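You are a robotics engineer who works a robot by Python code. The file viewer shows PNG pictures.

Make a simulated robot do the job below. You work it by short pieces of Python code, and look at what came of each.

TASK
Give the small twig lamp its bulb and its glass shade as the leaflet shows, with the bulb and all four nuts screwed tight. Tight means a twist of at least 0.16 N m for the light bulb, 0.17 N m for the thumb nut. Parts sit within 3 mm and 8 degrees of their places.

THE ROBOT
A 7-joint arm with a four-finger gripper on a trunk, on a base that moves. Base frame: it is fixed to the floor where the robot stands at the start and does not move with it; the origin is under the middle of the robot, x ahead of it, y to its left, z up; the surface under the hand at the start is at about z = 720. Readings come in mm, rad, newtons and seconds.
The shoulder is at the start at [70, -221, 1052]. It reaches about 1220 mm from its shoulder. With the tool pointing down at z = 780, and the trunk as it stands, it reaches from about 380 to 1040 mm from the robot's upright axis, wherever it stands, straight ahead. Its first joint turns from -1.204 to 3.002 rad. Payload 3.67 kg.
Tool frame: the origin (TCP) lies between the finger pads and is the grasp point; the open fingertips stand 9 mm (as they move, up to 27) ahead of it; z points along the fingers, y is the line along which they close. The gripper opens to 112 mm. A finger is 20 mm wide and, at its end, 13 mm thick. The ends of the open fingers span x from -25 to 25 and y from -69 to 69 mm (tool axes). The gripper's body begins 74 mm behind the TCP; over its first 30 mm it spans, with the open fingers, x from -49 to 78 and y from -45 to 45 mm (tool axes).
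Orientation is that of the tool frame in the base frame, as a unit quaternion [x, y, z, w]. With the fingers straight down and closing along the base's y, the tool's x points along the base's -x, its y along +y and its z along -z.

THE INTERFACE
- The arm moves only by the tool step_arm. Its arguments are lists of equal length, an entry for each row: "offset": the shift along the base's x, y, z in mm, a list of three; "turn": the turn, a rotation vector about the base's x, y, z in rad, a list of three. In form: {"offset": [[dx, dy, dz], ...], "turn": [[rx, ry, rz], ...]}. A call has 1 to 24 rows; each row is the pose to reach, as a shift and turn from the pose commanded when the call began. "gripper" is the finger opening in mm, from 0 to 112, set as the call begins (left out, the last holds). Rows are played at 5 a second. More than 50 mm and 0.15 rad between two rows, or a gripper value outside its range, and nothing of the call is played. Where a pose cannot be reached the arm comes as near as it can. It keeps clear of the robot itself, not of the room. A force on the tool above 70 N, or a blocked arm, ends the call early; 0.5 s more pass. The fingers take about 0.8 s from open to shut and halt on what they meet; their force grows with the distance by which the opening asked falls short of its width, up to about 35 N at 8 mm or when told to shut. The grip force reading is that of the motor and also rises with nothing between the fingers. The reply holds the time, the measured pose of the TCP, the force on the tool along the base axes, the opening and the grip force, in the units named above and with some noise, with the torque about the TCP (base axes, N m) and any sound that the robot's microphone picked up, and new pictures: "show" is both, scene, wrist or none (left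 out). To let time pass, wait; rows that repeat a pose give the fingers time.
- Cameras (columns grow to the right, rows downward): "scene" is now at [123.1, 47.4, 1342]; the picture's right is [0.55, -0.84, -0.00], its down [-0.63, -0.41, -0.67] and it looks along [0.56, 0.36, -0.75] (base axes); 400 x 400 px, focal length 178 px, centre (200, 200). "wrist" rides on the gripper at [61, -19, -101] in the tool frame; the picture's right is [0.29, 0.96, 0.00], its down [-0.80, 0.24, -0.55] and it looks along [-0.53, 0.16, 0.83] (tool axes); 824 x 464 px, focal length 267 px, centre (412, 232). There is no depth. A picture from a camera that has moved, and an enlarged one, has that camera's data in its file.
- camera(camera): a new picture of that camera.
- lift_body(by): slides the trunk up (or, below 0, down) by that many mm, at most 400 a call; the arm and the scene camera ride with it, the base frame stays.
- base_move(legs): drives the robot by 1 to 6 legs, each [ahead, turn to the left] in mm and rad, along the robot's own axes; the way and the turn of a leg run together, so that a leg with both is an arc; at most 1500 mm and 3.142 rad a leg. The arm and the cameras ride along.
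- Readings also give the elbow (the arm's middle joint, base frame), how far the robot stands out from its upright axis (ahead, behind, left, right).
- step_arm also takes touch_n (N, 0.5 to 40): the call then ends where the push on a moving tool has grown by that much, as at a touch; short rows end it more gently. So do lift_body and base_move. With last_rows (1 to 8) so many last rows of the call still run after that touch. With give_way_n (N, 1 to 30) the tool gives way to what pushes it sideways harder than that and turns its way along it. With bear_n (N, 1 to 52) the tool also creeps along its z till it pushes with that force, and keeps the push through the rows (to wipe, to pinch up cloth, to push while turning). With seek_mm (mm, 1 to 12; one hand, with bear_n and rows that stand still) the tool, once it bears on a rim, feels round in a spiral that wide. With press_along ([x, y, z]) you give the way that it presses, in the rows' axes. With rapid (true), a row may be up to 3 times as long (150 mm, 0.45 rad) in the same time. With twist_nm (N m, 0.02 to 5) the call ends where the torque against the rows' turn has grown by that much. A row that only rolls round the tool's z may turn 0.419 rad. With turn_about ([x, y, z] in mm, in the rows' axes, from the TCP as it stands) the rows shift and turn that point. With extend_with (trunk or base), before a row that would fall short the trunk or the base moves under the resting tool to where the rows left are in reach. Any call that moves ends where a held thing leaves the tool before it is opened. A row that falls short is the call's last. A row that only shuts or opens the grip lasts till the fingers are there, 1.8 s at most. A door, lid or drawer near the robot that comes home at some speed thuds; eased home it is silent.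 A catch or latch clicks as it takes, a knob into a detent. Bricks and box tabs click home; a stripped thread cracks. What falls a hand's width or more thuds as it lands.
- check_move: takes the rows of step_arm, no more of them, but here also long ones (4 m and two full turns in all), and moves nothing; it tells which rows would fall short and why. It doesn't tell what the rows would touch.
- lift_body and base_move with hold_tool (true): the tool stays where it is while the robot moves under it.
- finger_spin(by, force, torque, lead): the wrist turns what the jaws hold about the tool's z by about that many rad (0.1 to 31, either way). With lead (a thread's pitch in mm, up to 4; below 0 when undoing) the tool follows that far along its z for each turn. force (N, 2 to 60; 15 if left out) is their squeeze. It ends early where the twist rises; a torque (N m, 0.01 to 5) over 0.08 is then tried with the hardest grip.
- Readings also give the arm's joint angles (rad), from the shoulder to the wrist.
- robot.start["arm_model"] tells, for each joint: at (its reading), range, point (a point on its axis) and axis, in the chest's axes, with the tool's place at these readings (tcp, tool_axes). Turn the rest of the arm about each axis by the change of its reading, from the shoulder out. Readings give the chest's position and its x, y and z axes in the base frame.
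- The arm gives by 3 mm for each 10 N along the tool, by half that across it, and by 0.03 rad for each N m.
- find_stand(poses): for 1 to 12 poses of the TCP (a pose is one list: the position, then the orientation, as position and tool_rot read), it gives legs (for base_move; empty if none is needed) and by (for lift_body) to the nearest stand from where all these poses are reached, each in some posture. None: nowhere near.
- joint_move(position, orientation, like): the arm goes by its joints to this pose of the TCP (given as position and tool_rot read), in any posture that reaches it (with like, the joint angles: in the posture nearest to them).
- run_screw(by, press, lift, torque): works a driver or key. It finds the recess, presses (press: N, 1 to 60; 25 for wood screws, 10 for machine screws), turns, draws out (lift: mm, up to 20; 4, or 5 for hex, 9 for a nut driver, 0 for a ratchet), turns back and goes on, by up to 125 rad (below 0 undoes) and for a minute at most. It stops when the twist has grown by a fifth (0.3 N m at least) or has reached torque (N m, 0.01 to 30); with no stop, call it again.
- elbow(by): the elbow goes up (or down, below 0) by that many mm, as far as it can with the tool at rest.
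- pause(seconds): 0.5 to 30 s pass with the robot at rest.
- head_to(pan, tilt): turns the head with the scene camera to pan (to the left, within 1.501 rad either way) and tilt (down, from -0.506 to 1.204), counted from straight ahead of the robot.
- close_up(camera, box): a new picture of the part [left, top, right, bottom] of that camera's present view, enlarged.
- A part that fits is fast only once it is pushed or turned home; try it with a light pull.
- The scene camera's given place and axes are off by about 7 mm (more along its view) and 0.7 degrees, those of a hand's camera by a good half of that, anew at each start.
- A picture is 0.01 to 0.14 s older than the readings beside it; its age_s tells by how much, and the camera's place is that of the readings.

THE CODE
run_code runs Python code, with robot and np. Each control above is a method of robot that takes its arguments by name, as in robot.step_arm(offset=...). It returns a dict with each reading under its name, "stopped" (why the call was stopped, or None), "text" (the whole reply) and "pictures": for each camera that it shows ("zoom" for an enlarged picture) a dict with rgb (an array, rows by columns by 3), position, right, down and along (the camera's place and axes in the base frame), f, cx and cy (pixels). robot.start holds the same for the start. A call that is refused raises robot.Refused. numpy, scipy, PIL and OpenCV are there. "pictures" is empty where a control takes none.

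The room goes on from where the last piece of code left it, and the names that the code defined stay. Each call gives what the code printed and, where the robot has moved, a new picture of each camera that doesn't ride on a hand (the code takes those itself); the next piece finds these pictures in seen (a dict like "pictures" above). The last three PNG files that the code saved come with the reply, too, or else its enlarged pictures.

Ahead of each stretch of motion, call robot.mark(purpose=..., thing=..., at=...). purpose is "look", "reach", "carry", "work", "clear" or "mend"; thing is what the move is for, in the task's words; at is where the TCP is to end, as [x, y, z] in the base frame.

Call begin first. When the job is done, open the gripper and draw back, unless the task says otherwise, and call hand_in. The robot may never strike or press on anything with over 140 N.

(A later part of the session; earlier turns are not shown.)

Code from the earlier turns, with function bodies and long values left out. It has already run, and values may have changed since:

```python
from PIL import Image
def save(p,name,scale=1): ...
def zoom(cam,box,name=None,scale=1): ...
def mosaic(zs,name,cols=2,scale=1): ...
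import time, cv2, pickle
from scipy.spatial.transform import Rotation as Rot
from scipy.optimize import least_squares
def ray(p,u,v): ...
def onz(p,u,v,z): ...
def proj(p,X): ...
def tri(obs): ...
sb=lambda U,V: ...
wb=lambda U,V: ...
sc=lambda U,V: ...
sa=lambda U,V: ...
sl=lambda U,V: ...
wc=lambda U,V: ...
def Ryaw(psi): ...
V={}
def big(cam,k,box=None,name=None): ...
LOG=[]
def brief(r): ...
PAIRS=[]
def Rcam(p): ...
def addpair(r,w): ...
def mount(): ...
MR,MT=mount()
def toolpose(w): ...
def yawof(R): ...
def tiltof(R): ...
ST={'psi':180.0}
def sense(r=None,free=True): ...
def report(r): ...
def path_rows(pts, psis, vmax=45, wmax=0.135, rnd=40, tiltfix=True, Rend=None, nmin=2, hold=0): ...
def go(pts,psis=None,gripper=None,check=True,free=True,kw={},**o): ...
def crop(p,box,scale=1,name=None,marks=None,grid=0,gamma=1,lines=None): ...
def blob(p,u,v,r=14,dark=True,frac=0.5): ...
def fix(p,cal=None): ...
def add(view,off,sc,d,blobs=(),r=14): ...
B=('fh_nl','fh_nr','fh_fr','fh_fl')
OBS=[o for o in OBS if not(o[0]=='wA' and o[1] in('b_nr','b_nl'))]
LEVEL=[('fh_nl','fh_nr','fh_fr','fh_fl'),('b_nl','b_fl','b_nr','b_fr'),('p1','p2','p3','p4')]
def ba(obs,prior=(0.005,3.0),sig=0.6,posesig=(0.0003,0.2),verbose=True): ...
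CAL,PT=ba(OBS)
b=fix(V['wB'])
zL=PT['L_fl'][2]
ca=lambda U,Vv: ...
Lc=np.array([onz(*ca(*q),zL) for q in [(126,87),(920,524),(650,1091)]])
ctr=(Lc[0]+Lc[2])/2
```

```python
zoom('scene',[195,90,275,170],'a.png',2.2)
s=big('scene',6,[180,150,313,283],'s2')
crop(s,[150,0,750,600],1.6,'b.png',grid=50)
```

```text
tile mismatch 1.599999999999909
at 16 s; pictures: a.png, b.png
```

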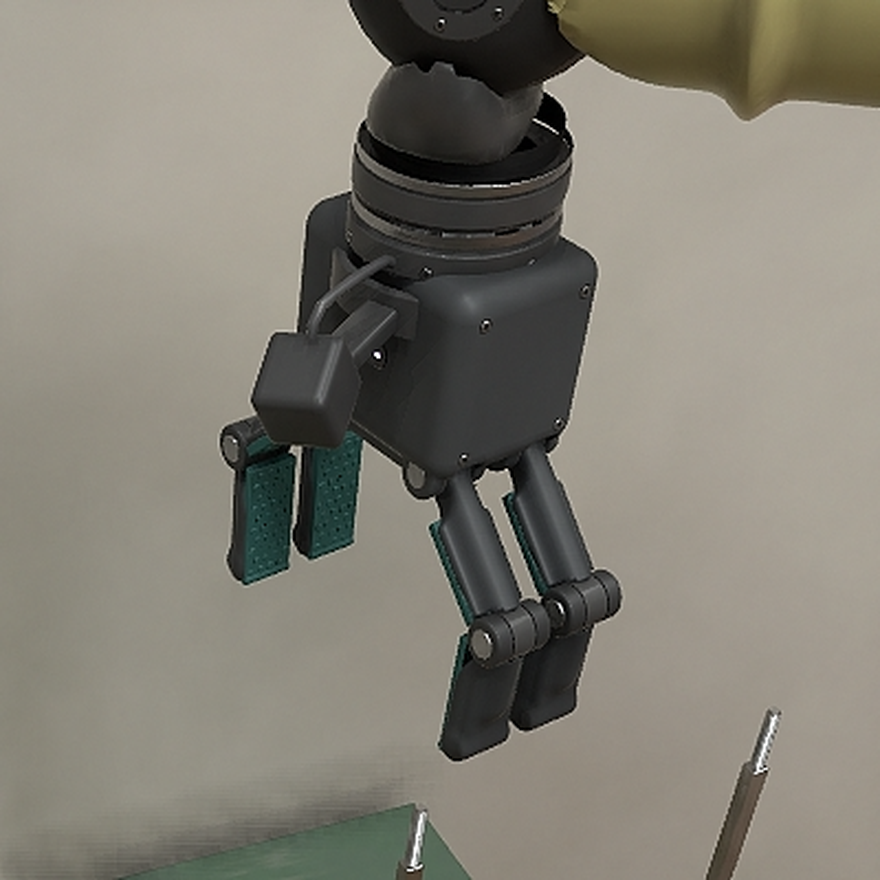

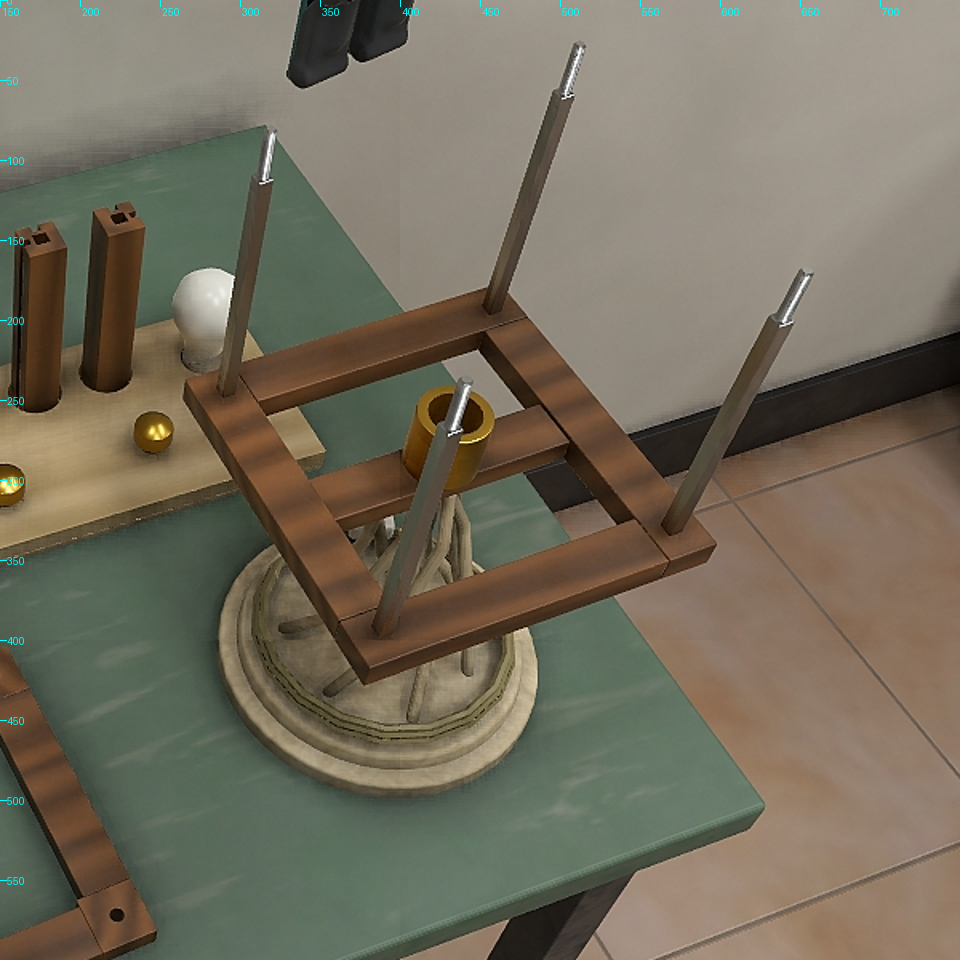

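```python
AM=robot.start['arm_model']
def fk(q,chest=None):
    r=ST['r']; C=np.array(r['chest axes']).T; c=np.array(r['chest position'])
    R=np.eye(3); t=np.zeros(3); pts=[]
    for i in range(7):
        a=np.array(AM['axis'][i]); p=np.array(AM['point'][i]); pts.append(R@p+t)
        Ri=Rot.from_rotvec(a/np.linalg.norm(a)*(q[i]-AM['at'][i])).as_matrix()
        t=t+R@(p-Ri@p); R=R@Ri
    pts.append(R@np.array(AM['tcp'])+t)
    return np.array(pts)@C.T+c, C@R@np.array(AM['tool_axes']).T
P_,R_=fk(ST['r']['joint angles']); print(P_,yawof(R_))
SH=P_[1]; L1=np.linalg.norm(P_[3]-P_[1]); L2=np.linalg.norm(P_[5]-P_[3]); print(L1,L2)
LC=np.array([695.,-2.3]); LY=39.7; ZF=903.5
def Lpt(a,b,z=0):
    # a: to the right along the table (e1), b: away from the robot (e2)
    e2=np.array([np.cos(np.radians(LY)),np.sin(np.radians(LY))]); e1=np.array([e2[1],-e2[0]])
    return np.r_[LC+a*e1+b*e2,z]
def segd(X,A,B):
    t=np.clip((X-A)@(B-A)/((B-A)@(B-A)),0,1); return np.linalg.norm(A+t*(B-A)-X)
def elb(tcp,sw):
    W=np.array(tcp)+[0,0,221.]; d=W-SH; D=np.linalg.norm(d); u=d/D
    a=(L1**2-L2**2+D*D)/(2*D); h=np.sqrt(L1**2-a*a)
    up=np.array([0,0,1.])-u*u[2]; up/=np.linalg.norm(up); rt=np.cross(u,up)
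    return SH+a*u+h*(np.cos(np.radians(sw))*up+np.sin(np.radians(sw))*rt),W
def swivel(E,tcp):
    W=np.array(tcp)+[0,0,221.]; u=(W-SH)/np.linalg.norm(W-SH); up=np.array([0,0,1.])-u*u[2]; up/=np.linalg.norm(up); rt=np.cross(u,up)
    return np.degrees(np.arctan2((E-SH)@rt,(E-SH)@up))
def clearance(E,W): return min(segd(Lpt(a,b,1090),E,W) for a in(-80,80) for b in(-80,80))
for r in LOG[1:]: print(swivel(np.array(r['elbow']),r['position']))
for sw in (75,65,55,45,35,25):
    print(sw,'now elbow z',elb(ST['p'],sw)[0][2].round(),[(round(clearance(*elb(t,sw)))) for t in [(878,144,803),(848,200,860),(756,317,860),(830,105,760),(795,165,760),(695,280,760)]])
```

```text
[[ 140.25  -63.9  1272.09]
 [ 193.24 -130.75 1272.04]
 [ 326.2  -204.65 1306.6 ]
 [ 653.81 -344.9  1389.59]
 [ 697.33 -193.22 1391.83]
 [ 714.28  132.55 1379.01]
 [ 714.17  132.39 1324.01]
 [ 713.68  132.03 1157.51]] 140.12234667883058
521.3523269207866 481.3873658212396
72.55161906063536
72.37165726401642
76.66421323678873
81.6363669246512
75 now elbow z 1435.0 [9, 74, 74, 49, 55, 21]
65 now elbow z 1500.0 [29, 96, 95, 32, 52, 6]
55 now elbow z 1560.0 [50, 119, 116, 21, 61, 31]
45 now elbow z 1613.0 [70, 126, 134, 27, 74, 56]
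35 now elbow z 1657.0 [88, 130, 151, 44, 67, 80]
25 now elbow z 1692.0 [105, 132, 165, 62, 61, 103]
at 16 s; pictures: none, as the robot has not moved
```

```python
robot.mark(purpose='reach',thing='bulb',at=[878,144,803])
r=robot.elbow(by=275); LOG.append(r); sense(r); report(r); print('swivel',swivel(np.array(r['elbow']),r['position']))
go([[860,142,1150],[878,144,980]],[145,145],gripper=64,rnd=80)
r=ST['r']; print('swivel',swivel(np.array(r['elbow']),r['position']),clearance(np.array(r['elbow']),ST['p']+[0,0,221]))
save(ST['w'],'a.png')
```

```text
t 18.7 stop: None | p [ 712.87  131.74 1158.96] psi 140.15 tilt [-0.18 -0.16] | F [0.0, 0.1, 0.8] T [0.0, 0.02, 0.02] open 111.8 gf 0.0
    q [2.723, 0.553, 0.154, 2.026, 2.374, 0.883, -1.309] elbow [527.3, -209.1, 1665.9] 
swivel 32.97899959939835
t 20.8 stop: None | p [878.8  144.72 978.52] psi 145.15 tilt [0.06 0.05] | F [-0.2, 0.4, 0.4] T [-0.02, 0.0, 0.02] open 63.7 gf 0.0
    q [2.255, 0.613, 0.227, 1.621, 2.311, 0.796, -1.559] elbow [648.8, -141.3, 1516.1] ["joints allow a turn about the tool's z of: [4.887, -1.571]"]
swivel 32.35745364173588 197.00922562012383
at 21 s; pictures: scene, a.png
```

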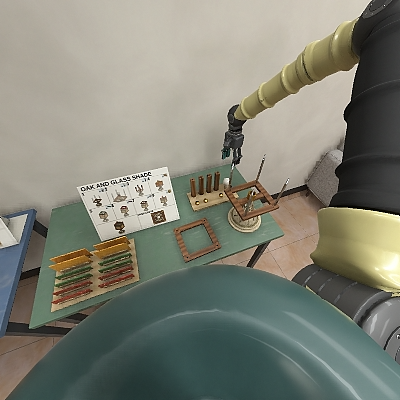

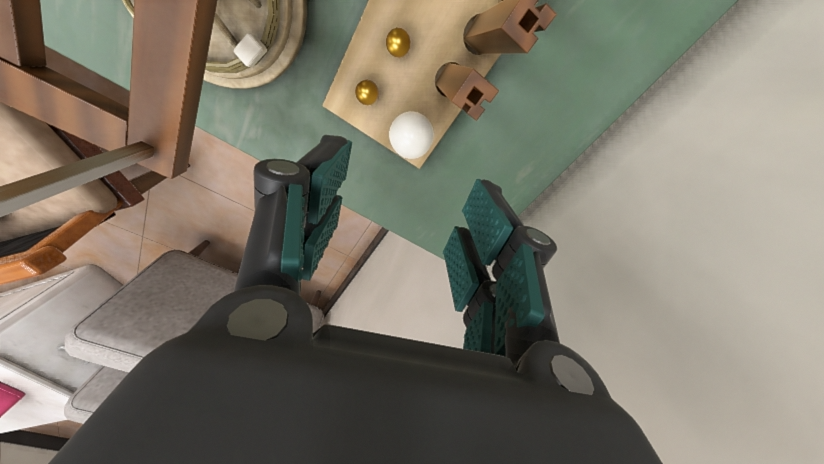

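```python
w=big('wrist',4,[0,0,618,348],'wC')
crop(w,[1250,0,2300,720],1.25,'a.png',grid=100)
crop(w,[1150,500,2200,1300],1.25,'b.png',grid=100,gamma=0.6)
crop(w,[0,0,1000,900],1,'c.png',grid=100)
```

```text
at 21 s; pictures: a.png, b.png, c.png
```

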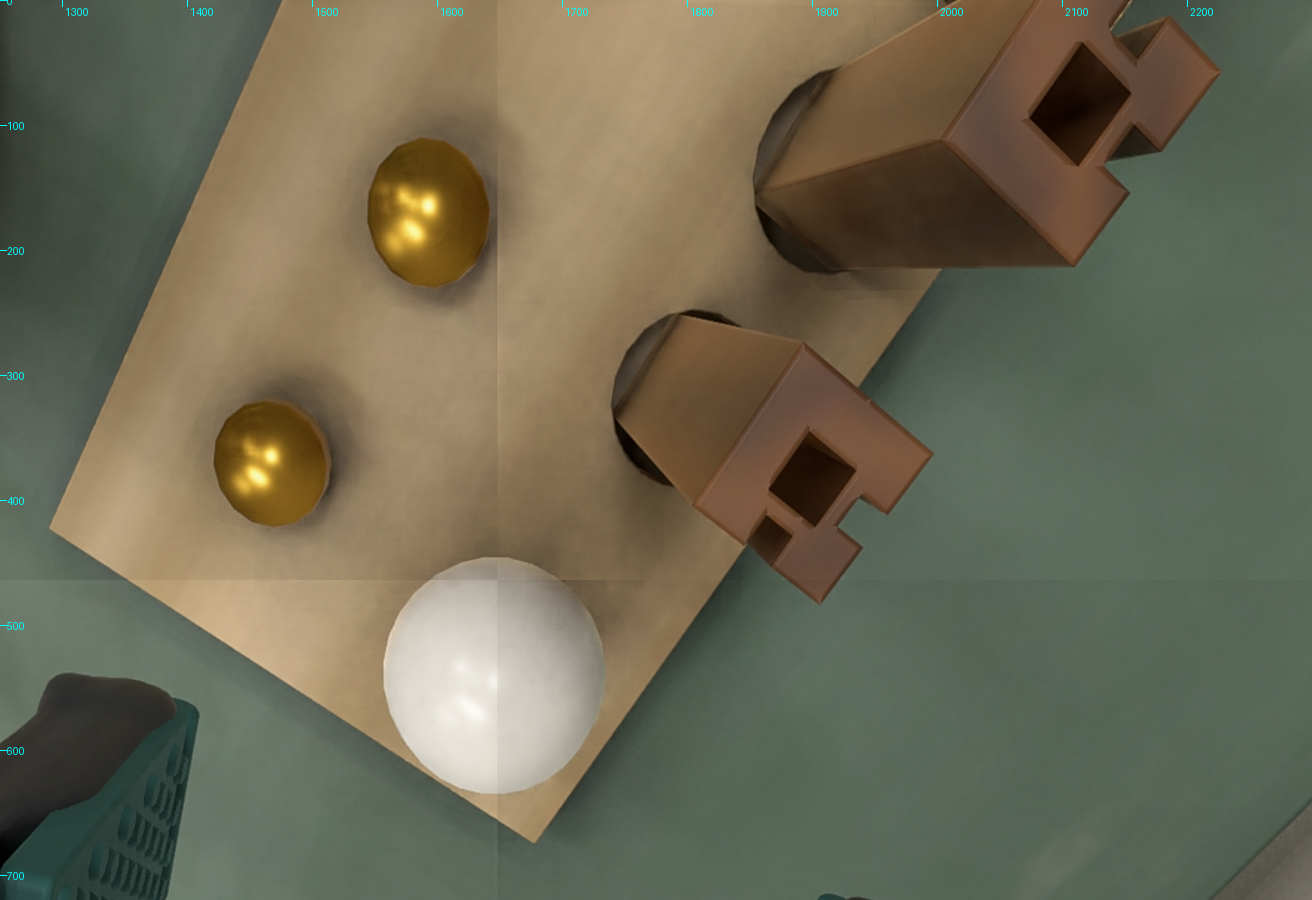

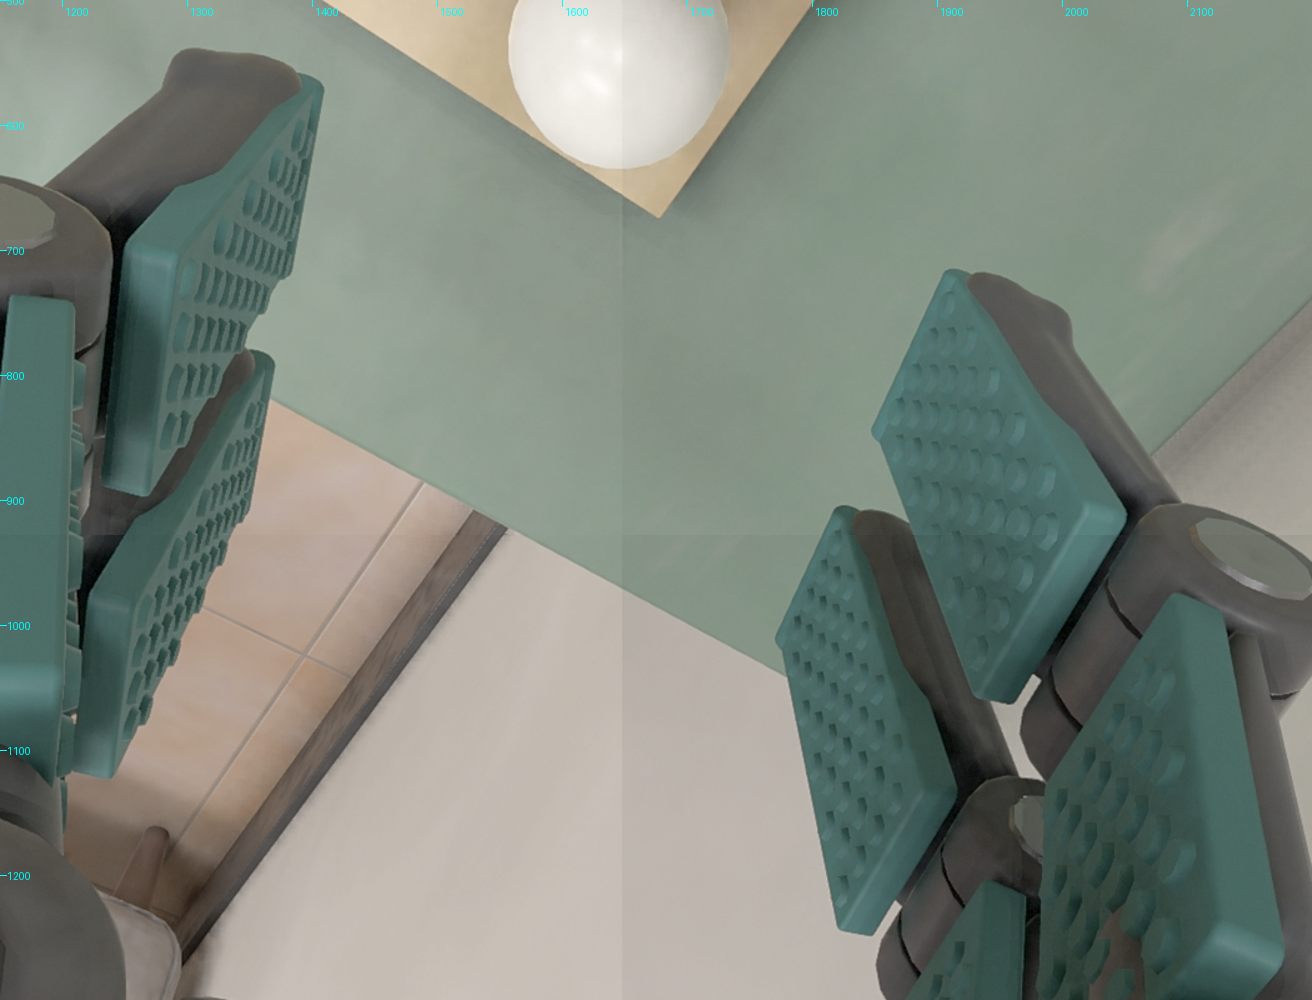

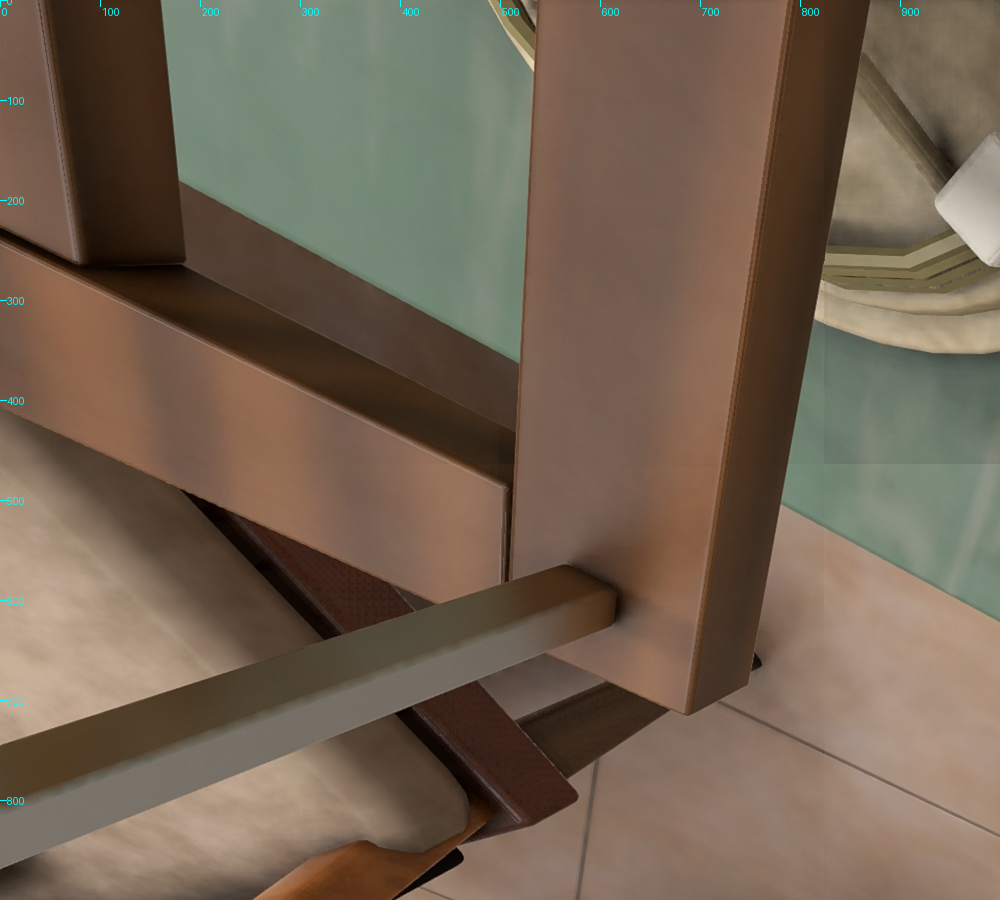

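```python
add('wC',(1250,0),1.25,dict(b_nr=(50,528),b_fr=(535,843),p3=(1080,104),p4=(812,477),bulb=(494.5,674.5),n3=(428.5,212),n4=(272,463),L_fr=(0,0)))
OBS=[o for o in OBS if o[1]!='L_fr']
add('wC',(0,0),1,dict(L_fr=(689,714)))
add('wB',(900,50),1.25,dict(L_fr=(650,1091)))
add('wB',(1550,0),1.25,dict(n1=(514,273),n2=(419,436),n3=(274,717),n4=(185,839)))
add('wA',(400,0),1,dict(n1=(525,684),n2=(447,748),n3=(316,869),n4=(239,921)))
add('w1',(230,100),1,dict(n1=(391,778),n2=(310,807),n3=(165,871),n4=(79,894)))
LEVEL+=[('L_fl','L_fr'),('n1','n2','n3','n4')]
CAL,PT=ba(OBS)
pad=[((325,88),-1,'to',1),((292,275),-1,'ti',1),((178,262),-1,'bo',1),((150,494),-1,'bi',1),
((275,362),-1,'ti',-1),((250,515),-1,'to',-1),((130,610),-1,'bi',-1),((112,776),-1,'bo',-1),
((945,269),1,'to',1),((871,432),1,'ti',1),((1088,515),1,'bo',1),((976,696),1,'bi',1),
((836,506),1,'ti',-1),((776,640),1,'to',-1),((925,790),1,'bi',-1),((840,930),1,'bo',-1)]
MR,MT=mount()
def toolcam(p,cal=None):
    q=dict(p); q['position']=MT.copy(); q['right'],q['down'],q['along']=MR.T; return fix(q,cal)
def res(x):
    c=toolcam(V['wC'],x[:6]); xs=dict(to=x[6],ti=x[7],bo=x[8],bi=x[9]); r=[]
    for (U,Vv),sy,k,sx in pad:
        X=[sx*xs[k],sy*(x[10] if k[0]=='t' else x[13]),x[11] if k[0]=='t' else x[12]]
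        r+=list((proj(c,X)-[1150+U/1.25,500+Vv/1.25])/2)
    return np.r_[r,(x[:3]-CAL[:3])/0.002,x[3:6]/4,((x[10]+x[13])/2-32.3)/0.5]
s=least_squares(res,np.r_[CAL,25,5,25,5,32,23,-10,32],loss='soft_l1',x_scale='jac'); sd=np.sqrt(np.diag(np.linalg.inv(s.jac.T@s.jac)))
print(np.degrees(s.x[:3]),s.x[3:],sd[3:],'\n',(s.fun[:32]*2).round(1)); print(MT, toolcam(V['wC'],s.x[:6])['position'],toolcam(V['wC'])['position'])
```

```text
cal rot deg [ 0.13  0.14 -0.22] +- [0.07 0.06 0.14] t [ 6.25 -3.03 -1.46] +- [1.53 2.56 3.21]
rms px 0.47830044387248305
w1 [-0.01 -0.01  0.01] [-0.12  0.08 -0.03]
wA [ 0.02  0.02 -0.01] [ 0.3  -0.38 -0.04]
wB [-0.01 -0.    0.  ] [-0.02  0.05  0.09]
wC [ 0. -0.  0.] [-0.03  0.04 -0.02]
fh_nr [489.3  101.18 729.13] +- [0.97 0.89 4.  ] [('w1', [0.0, -0.3]), ('wA', [0.1, 0.2])]
fh_fr [609.06 207.31 729.12] +- [1.17 1.12 4.  ] [('w1', [-0.1, 0.0]), ('wA', [0.0, -0.0]), ('wB', [0.0, -0.0])]
fh_fl [503.03 327.02 729.12] +- [1.37 1.17 4.  ] [('w1', [0.0, 0.3]), ('wA', [-0.1, -0.2])]
b_nl [651.71 283.97 731.03] +- [1.32 1.26 4.  ] [('w1', [-0.6, 0.2]), ('wB', [0.2, -0.2])]
b_fl [761.29 370.06 731.09] +- [1.59 1.46 4.  ] [('w1', [0.5, -0.3]), ('wA', [-0.5, -0.6]), ('wB', [0.3, 0.6])]
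p1 [759.19 324.42 869.57] +- [1.43 1.5  3.92] [('w1', [-0.1, 0.2]), ('wA', [0.4, -0.1]), ('wB', [-0.2, -0.0])]
p2 [790.47 285.06 869.55] +- [1.39 1.53 3.92] [('w1', [-0.2, 0.0]), ('wA', [0.8, 1.3]), ('wB', [-0.4, -0.4])]
p3 [821.18 245.92 869.53] +- [1.3  1.55 3.92] [('w1', [-1.5, -0.8]), ('wA', [0.2, 0.2]), ('wB', [-0.4, 0.5]), ('wC', [0.3, -0.1])]
lf [582.16 342.98 719.9 ] +- [1.47 1.31 4.42] [('w1', [0.4, 0.3]), ('wA', [-0.4, -0.2])]
bulb [883.14 149.93 784.72] +- [1.3  1.52 3.99] [('w1', [-0.1, 0.1]), ('wA', [0.6, -0.5]), ('wB', [1.5, 0.1]), ('wC', [-0.6, 0.1])]
p4 [851.86 206.86 869.65] +- [1.29 1.57 3.93] [('wA', [0.8, -1.8]), ('wB', [0.6, -0.4]), ('wC', [-0.4, 0.3])]
L_fl [710.64 135.52 899.65] +- [1.1  1.37 3.9 ] [('wA', [-0.6, -0.1]), ('wB', [0.5, 0.0])]
b_nr [831.14  56.22 731.06] +- [1.08 1.3  4.  ] [('wB', [-0.4, 1.0]), ('wC', [0.2, -0.3])]
n3 [801.65 162.41 744.77] +- [1.18 1.35 3.95] [('wC', [0.2, 0.1]), ('wB', [-0.7, -1.0]), ('wA', [0.1, 0.6]), ('w1', [-0.1, -0.2])]
n4 [833.84 114.06 744.74] +- [1.15 1.37 3.95] [('wC', [0.0, -0.3]), ('wB', [-0.0, 0.4]), ('wA', [-0.1, 0.9]), ('w1', [0.2, -0.3])]
L_fr [833.19 -11.36 899.65] +- [1.01 1.54 3.9 ] [('wC', [-0.0, 0.1]), ('wB', [0.0, -0.2])]
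n1 [699.85 279.49 744.77] +- [1.35 1.29 3.95] [('wB', [-0.1, 0.3]), ('wA', [0.0, -0.7]), ('w1', [0.2, 0.2])]
n2 [732.56 238.74 744.75] +- [1.31 1.31 3.95] [('wB', [-0.3, -0.1]), ('wA', [0.0, -0.2]), ('w1', [0.2, 0.8])]
[ 0.13  0.19 -0.14] [  4.71  -0.86  -0.56  24.48   5.03  24.03   5.46  31.35  25.46 -17.83  33.17] [0.26 2.42 3.44 0.42 0.18 0.4  0.15 0.48 4.53 4.28 0.51] 
 [ 1.  -1.8  0.4 -0.2 -1.   1.5 -2.1  0.   1.5 -0.4  0.  -2.5  2.2 -0.8 -0.6  1.3  1.3  1.7  0.1  1.2 -1.1 -3.   1.5  0.2  0.1  2.2 -0.8  0.1 -1.9  0.   0.4 -0.3]
[  62.35  -19.34 -100.85] [  64.69  -15.12 -100.85] [  67.35  -14.31 -100.39]
at 21 s; pictures: none, as the robot has not moved
```

```python
crop(V['wB'],[750,480,1200,1120],1.5,'a.png',grid=50,gamma=0.55)
crop(V['wB'],[1900,790,2420,1420],1.5,'b.png',grid=50,gamma=0.55)
```

```text
at 21 s; pictures: a.png, b.png
```

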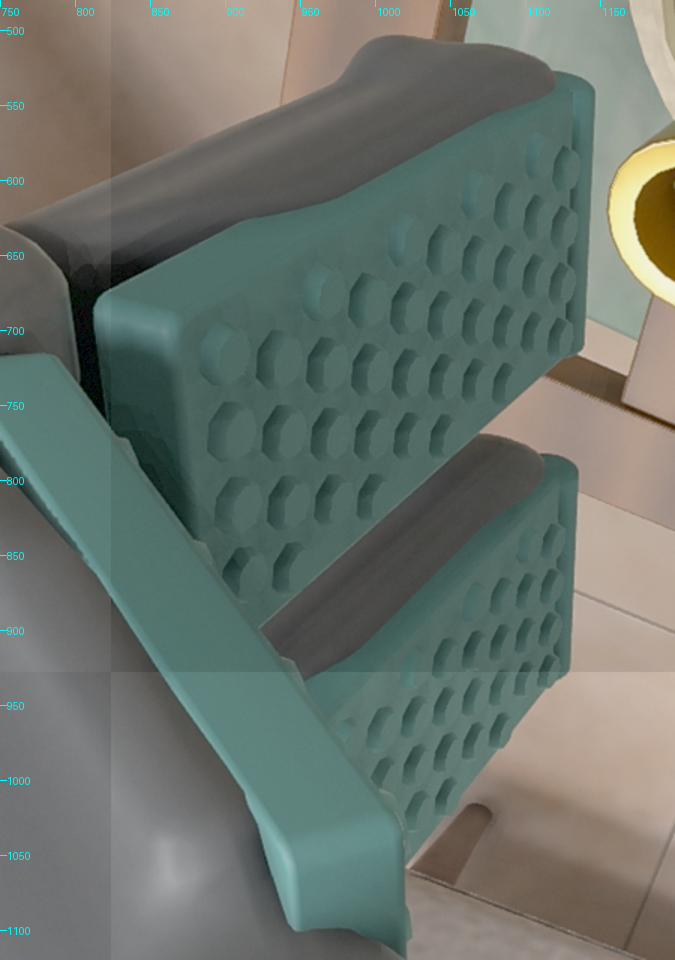

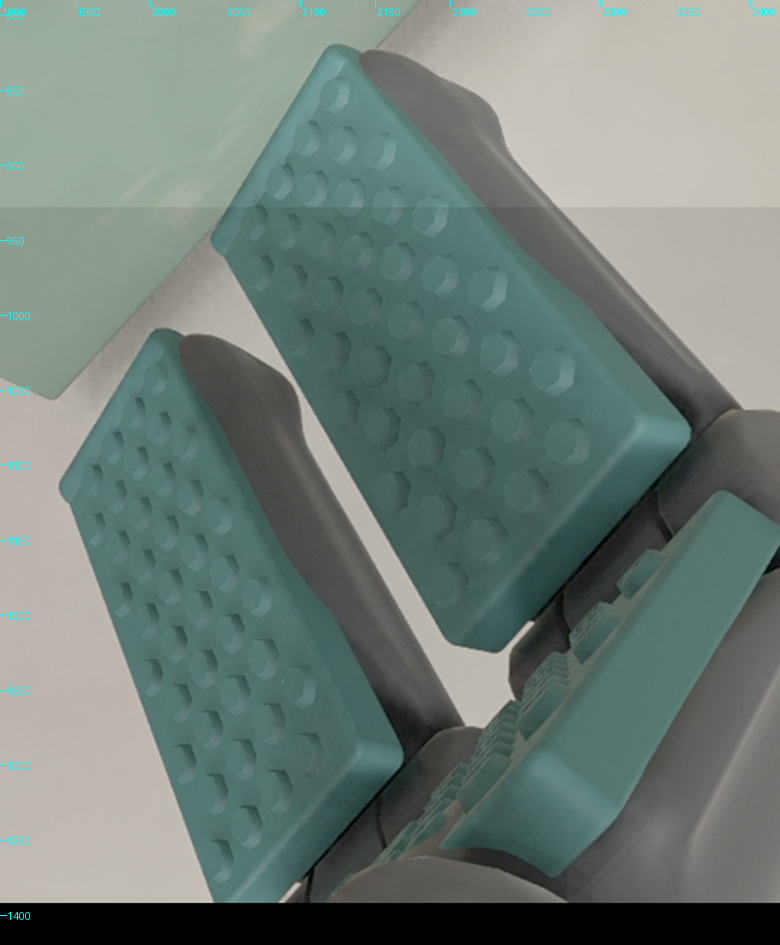

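```python
PADOBS=[(63.7,1150+U/1.25,500+Vv/1.25,sy,k,sx) for (U,Vv),sy,k,sx in pad]
for (U,Vv),k,sx in [((597,85),'to',1),((584,352),'ti',1),((180,325),'bo',1),((579,465),'ti',-1),((570,670),'to',-1)]: PADOBS.append((111.8,750+U/1.5,480+Vv/1.5,-1,k,sx))
for (U,Vv),k,sx in [((328,44),'to',1),((209,241),'ti',1),((644,414),'bo',1),((447,642),'bi',1),((153,330),'ti',-1),((57,488),'to',-1),((360,750),'bi',-1)]: PADOBS.append((111.8,1900+U/1.5,790+Vv/1.5,1,k,sx))
PAD0=np.array([24.5,5,24,5.5,-0.5,1.3,9,25,43.])
def padres(cal,x):
    c=toolcam(V['wC'],cal); xs=dict(to=x[0],ti=x[1],bo=x[2],bi=x[3]); r=[]
    for op,u,v,sy,k,sx in PADOBS:
        zt=x[6] if op>100 else x[7]
        X=[sx*xs[k],sy*(op/2+(x[4] if k[0]=='t' else x[5])),zt if k[0]=='t' else zt-x[8]]
        r+=list((proj(c,X)-[u,v])/2)
    return np.r_[r,(x[6]-9)/1.0,(x[4]+0.0)/0.7,(x[0]-24.6)/0.5]
def ba(obs,prior=(0.005,4.0),sig=0.6,posesig=(0.0003,0.2),verbose=True):
    global PAD0
    names=[n for n in dict.fromkeys(o[1] for o in obs) if sum(o[1]==n for o in obs)>=2]
    obs=[o for o in obs if o[1] in names]; views=list(dict.fromkeys(o[0] for o in obs)); nv=len(views)
    X0=np.array([tri([(fix(V[o[0]]),o[2],o[3]) for o in obs if o[1]==n])[0] for n in names])
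    k0=6+6*nv; k1=k0+X0.size
    def res(x):
        F={v:fix(V[v],x[:6]+x[6+6*i:12+6*i]) for i,v in enumerate(views)}; X=x[k0:k1].reshape(-1,3)
        r=[(proj(F[o[0]],X[names.index(o[1])])-o[2:4])/sig for o in obs]
        ex=[]
        for g in LEVEL:
            zz=np.array([X[names.index(n),2] for n in g if n in names])
            if len(zz)>1: ex+=list((zz-zz.mean())/0.15)
        e=x[6:k0].reshape(-1,6)
        return np.r_[np.concatenate(r),ex,x[:3]/prior[0],x[3:6]/prior[1],(e[:,:3]/posesig[0]).ravel(),(e[:,3:]/posesig[1]).ravel(),padres(x[:6],x[k1:])]
    s=least_squares(res,np.r_[CAL,np.zeros(6*nv),X0.ravel(),PAD0],loss='soft_l1',x_scale='jac')
    cov=np.linalg.inv(s.jac.T@s.jac); sd=np.sqrt(np.diag(cov))
    print('cal rot deg',np.degrees(s.x[:3]),'+-',np.degrees(sd[:3]),'t',s.x[3:6],'+-',sd[3:6],'cam in tool',toolcam(V['wC'],s.x[:6])['position'])
    rr=s.fun[:2*len(obs)].reshape(-1,2)*sig; print('rms px',rr.std(),'pad',s.x[k1:],(padres(s.x[:6],s.x[k1:])[:-3]*2).std()); PAD0=s.x[k1:]
    for i,v in enumerate(views): print(v,np.degrees(s.x[6+6*i:9+6*i]),s.x[9+6*i:12+6*i])
    if verbose:
        for i,n in enumerate(names): print(n,s.x[k0+3*i:k0+3+3*i],'+-',sd[k0+3*i:k0+3+3*i],max(np.abs(rr[k]).max().round(1) for k,o in enumerate(obs) if o[1]==n))
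    return s.x[:6],dict(zip(names,s.x[k0:k1].reshape(-1,3)))
CAL,PT=ba(OBS)
c=fix(V['wC']); D=np.linalg.norm(PT['bulb']-c['position'])
a=ray(c,1250+384/1.25,674.5/1.25)[1]; b_=ray(c,1250+605/1.25,674.5/1.25)[1]; print('bulb dia',2*D*np.sin(np.arccos(a@b_)/2))
```

```text
cal rot deg [ 0.15  0.14 -0.06] +- [0.06 0.06 0.05] t [ 4.86  0.17 -2.95] +- [0.14 0.57 0.99] cam in tool [  65.18  -15.11 -103.4 ]
rms px 0.48399768651118397 pad [24.75  4.99 24.39  5.44 -0.19  1.55  9.13 24.05 43.77] 1.4871327353020314
w1 [-0.01 -0.02  0.  ] [-0.22  0.09 -0.1 ]
wA [ 0.02  0.02 -0.01] [ 0.34 -0.51 -0.03]
wB [-0.01 -0.    0.  ] [0.06 0.02 0.11]
wC [ 0. -0.  0.] [-0.06  0.05 -0.  ]
fh_nr [490.46 100.74 732.09] +- [0.48 0.47 1.36] 0.3
fh_fr [610.47 206.48 732.07] +- [0.49 0.4  1.35] 0.2
fh_fl [504.76 326.48 732.08] +- [0.52 0.51 1.36] 0.1
b_nl [653.31 283.05 733.97] +- [0.52 0.48 1.38] 0.6
b_fl [763.15 368.95 734.03] +- [0.67 0.58 1.38] 0.7
p1 [760.94 323.06 872.5 ] +- [0.45 0.4  1.23] 0.5
p2 [792.1  283.59 872.47] +- [0.49 0.39 1.23] 1.3
p3 [822.71 244.38 872.46] +- [0.39 0.34 1.22] 1.6
lf [583.87 342.22 723.12] +- [0.7  0.6  2.25] 0.4
bulb [884.59 148.31 787.17] +- [0.52 0.39 1.46] 1.5
p4 [853.31 205.22 872.57] +- [0.41 0.32 1.23] 1.6
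L_fl [711.91 134.11 902.28] +- [0.39 0.34 1.23] 0.7
b_nr [832.21  54.87 733.99] +- [0.48 0.46 1.38] 1.1
n3 [802.97 161.08 747.42] +- [0.45 0.37 1.3 ] 1.2
n4 [835.07 112.63 747.38] +- [0.47 0.37 1.31] 1.0
L_fr [834.1  -13.11 902.27] +- [0.38 0.49 1.22] 0.2
n1 [701.51 278.47 747.43] +- [0.51 0.45 1.31] 0.8
n2 [734.12 237.61 747.4 ] +- [0.5  0.42 1.31] 0.8
bulb dia 46.87888713517948
at 21 s; pictures: none, as the robot has not moved
```

```python
robot.mark(purpose='reach',thing='bulb',at=[884.6,148.3,800])
go([[884.6,148.3,900],[884.6,148.3,800]],145,vmax=35)
r=ST['r']; print('clear',clearance(np.array(r['elbow']),ST['p']+[0,0,221]))
w=big('wrist',2,[206,100,618,332],'wD')
c=fix(w); crop(w,[0,0,824,464],1.3,'a.png',marks=[proj(c,PT['bulb']),proj(c,ST['p']+ST['R']@[0,0,12.8])])
```

```text
t 23.3 stop: None | p [885.56 147.4  800.88] psi 145.15 tilt [0.02 0.26] | F [0.0, 0.6, 0.7] T [-0.02, 0.01, -0.01] open 63.7 gf 0.0
    q [1.944, 0.579, 0.269, 1.487, 2.274, 0.613, -1.55] elbow [694.5, -80.6, 1403.8] ["joints allow a turn about the tool's z of: [4.887, -1.571]"]
clear 103.8481933902179
at 23 s; pictures: scene, a.png
```

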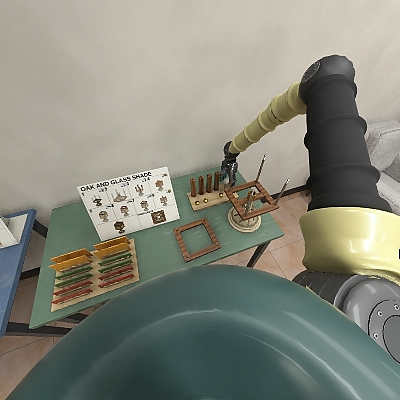

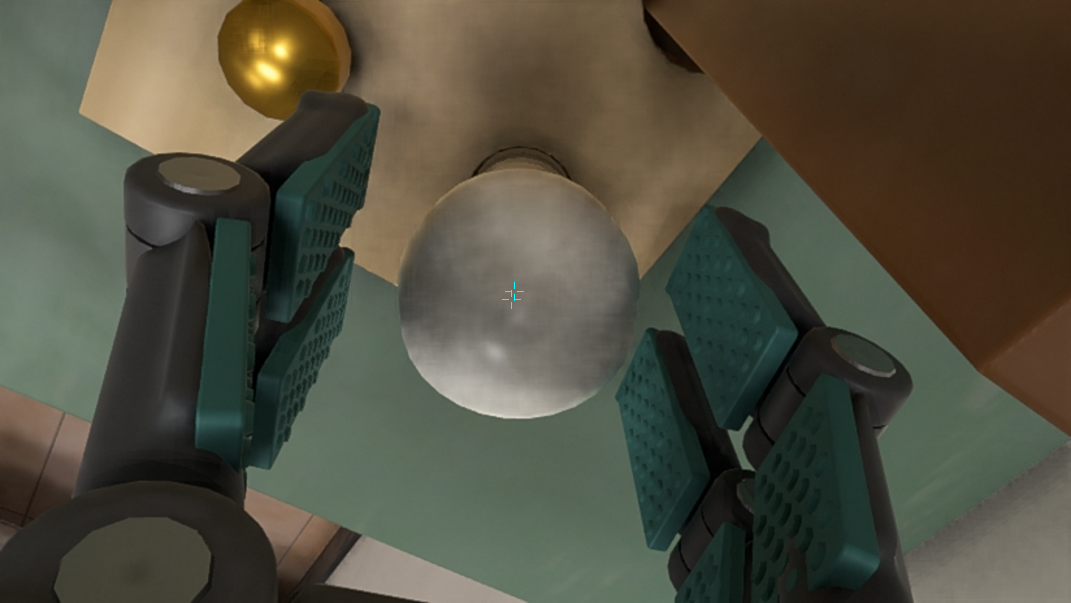

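```python
def nudge(target,psi=None,n=2,hold=0,gripper=None,Rend=None,tiltfix=True,free=True,**kw):
    psi=ST['psi'] if psi is None else psi
    Rg=Ryaw(psi) if Rend is None else Rend
    d=np.array(target,float)-ST['p']; rv=Rot.from_matrix(Rg@ST['R'].T).as_rotvec() if tiltfix else np.zeros(3)
    off=[[float(v) for v in d*k/n] for k in range(1,n+1)]; turn=[[float(v) for v in rv*k/n] for k in range(1,n+1)]
    off+=[off[-1]]*hold; turn+=[turn[-1]]*hold
    if gripper is not None: kw['gripper']=gripper
    r=robot.step_arm(offset=off,turn=turn,**kw); LOG.append(r); sense(r,free); report(r); return r
tgt=ST['p']+ST['R']@[1.5,1.1,0]; tgt[2]=800
nudge(tgt,145,n=1,hold=3,gripper=41)
w=big('wrist',2,[206,100,618,332],'wE'); c=fix(w)
crop(w,[0,0,824,464],1.3,'a.png',marks=[proj(c,ST['p']+ST['R']@[0,0,12.8])])
```

```text
t 24.2 stop: None | p [884.51 148.46 800.5 ] psi 144.65 tilt [ 0.09 -0.13] | F [0.9, -0.1, 3.0] T [-0.03, 0.02, 0.0] open 46.4 gf 15.8
    q [1.943, 0.572, 0.267, 1.485, 2.276, 0.614, -1.539] elbow [694.4, -79.7, 1402.5] ['mean force: [-0.09, 0.11, 1.19]', "joints allow a turn about the tool's z of: [4.887, -1.571]"]
at 24 s; pictures: scene, a.png
```

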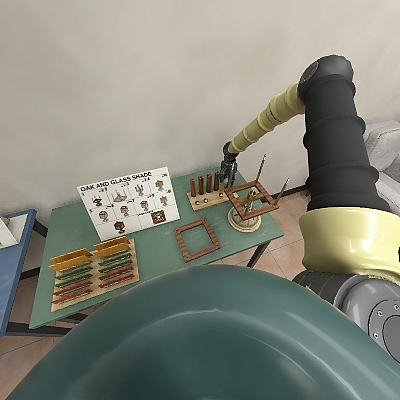

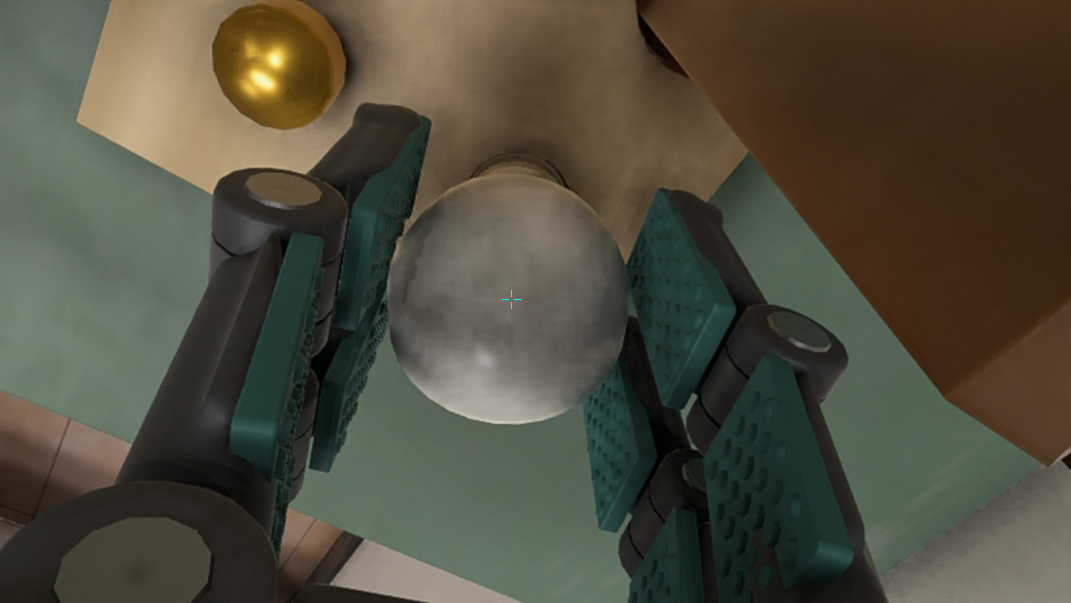

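```python
b=fix(V['wB']); zL=PT['L_fl'][2]
Lc=np.array([onz(*ca(*q),zL) for q in [(126,87),(920,524),(650,1091)]]); print(Lc,np.linalg.norm(np.diff(Lc,axis=0),axis=1))
LC=((Lc[0]+Lc[2])/2)[:2]; print(LC,[onz(*ca(395,727),zt) for zt in (935,937)])
robot.mark(purpose='carry',thing='bulb',at=[LC[0],LC[1],995])
go([[884.5,148.4,1120],[LC[0],LC[1],1120],[LC[0],LC[1],1075]],[145,145,145],rnd=[130,30])
w=big('wrist',4,[0,0,824,348],'wF'); save(ST['w'],'a.png')
zoom('scene',[215,140,285,210],'b.png',2)
```

```text
[[564.4   11.56 902.28]
 [711.65 134.09 902.28]
 [834.06 -13.2  902.28]] [191.56 191.52]
[699.23  -0.82] [array([698.77,  -1.63, 935.  ]), array([698.5 ,  -0.62, 937.  ])]
t 27.6 stop: None | p [ 699.37   -0.53 1074.  ] psi 145.30 tilt [-0.17 -0.13] | F [0.4, -0.1, 0.0] T [0.0, 0.0, 0.0] open 46.4 gf 15.7
    q [2.82, 0.702, -0.11, 2.194, 2.14, 0.75, -1.395] elbow [529.4, -297.4, 1635.8] ["joints allow a turn about the tool's z of: [4.887, -1.745]"]
at 28 s; pictures: scene, a.png, b.png
```

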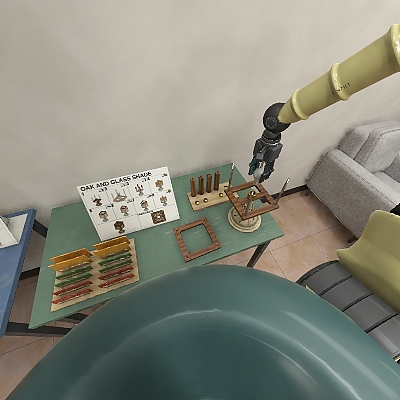

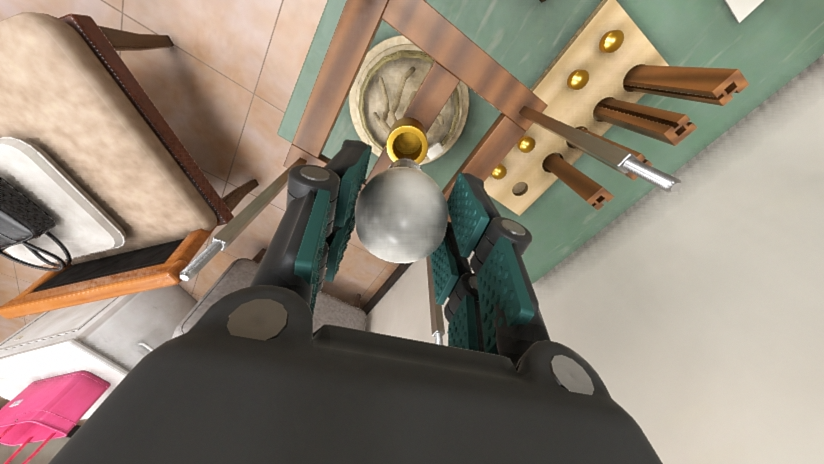

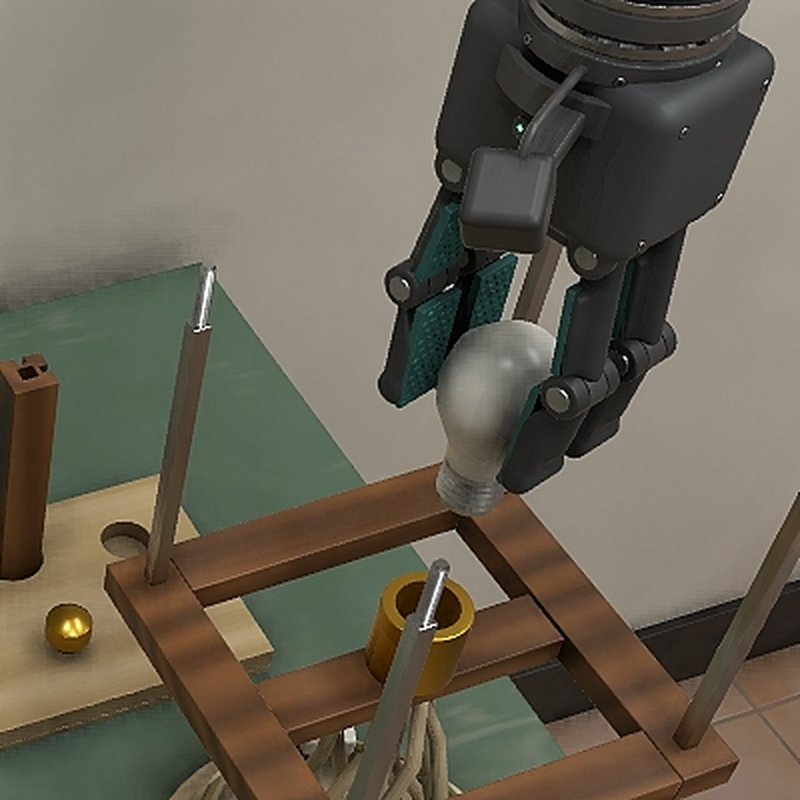

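```python
w=V['wF']; c=fix(w)
def circ(C,r,n=60,R=None):
    t=np.linspace(0,2*np.pi,n+1); P=np.stack([r*np.cos(t),r*np.sin(t),0*t],1)
    if R is not None: P=P@R.T
    return P+np.array(C)
def tpt(x,y,z): return ST['p']+ST['R']@np.array([x,y,z],float)
im1=crop(w,[1500,450,1760,750],3,grid=50,lines=[proj(c,circ([LC[0],LC[1],937],17))],marks=[proj(c,tpt(0,0,60)),proj(c,tpt(0,0,70)),proj(c,tpt(0,0,13))]); im1.save('a.png')
ims=[crop(w,b,3,grid=50) for b in ([2620,660,2760,800],[690,1030,830,1170],[1690,1290,1830,1430],[2080,330,2220,470],[1090,560,1230,700],[1450,0,1590,140])]
M=Image.new('RGB',(1260,840))
for i,im in enumerate(ims): M.paste(im,((i%3)*420,(i//3)*420))
M.save('b.png')
crop(w,[2300,200,3020,880],1.6,'c.png',grid=100)
```

```text
at 28 s; pictures: a.png, b.png, c.png
```

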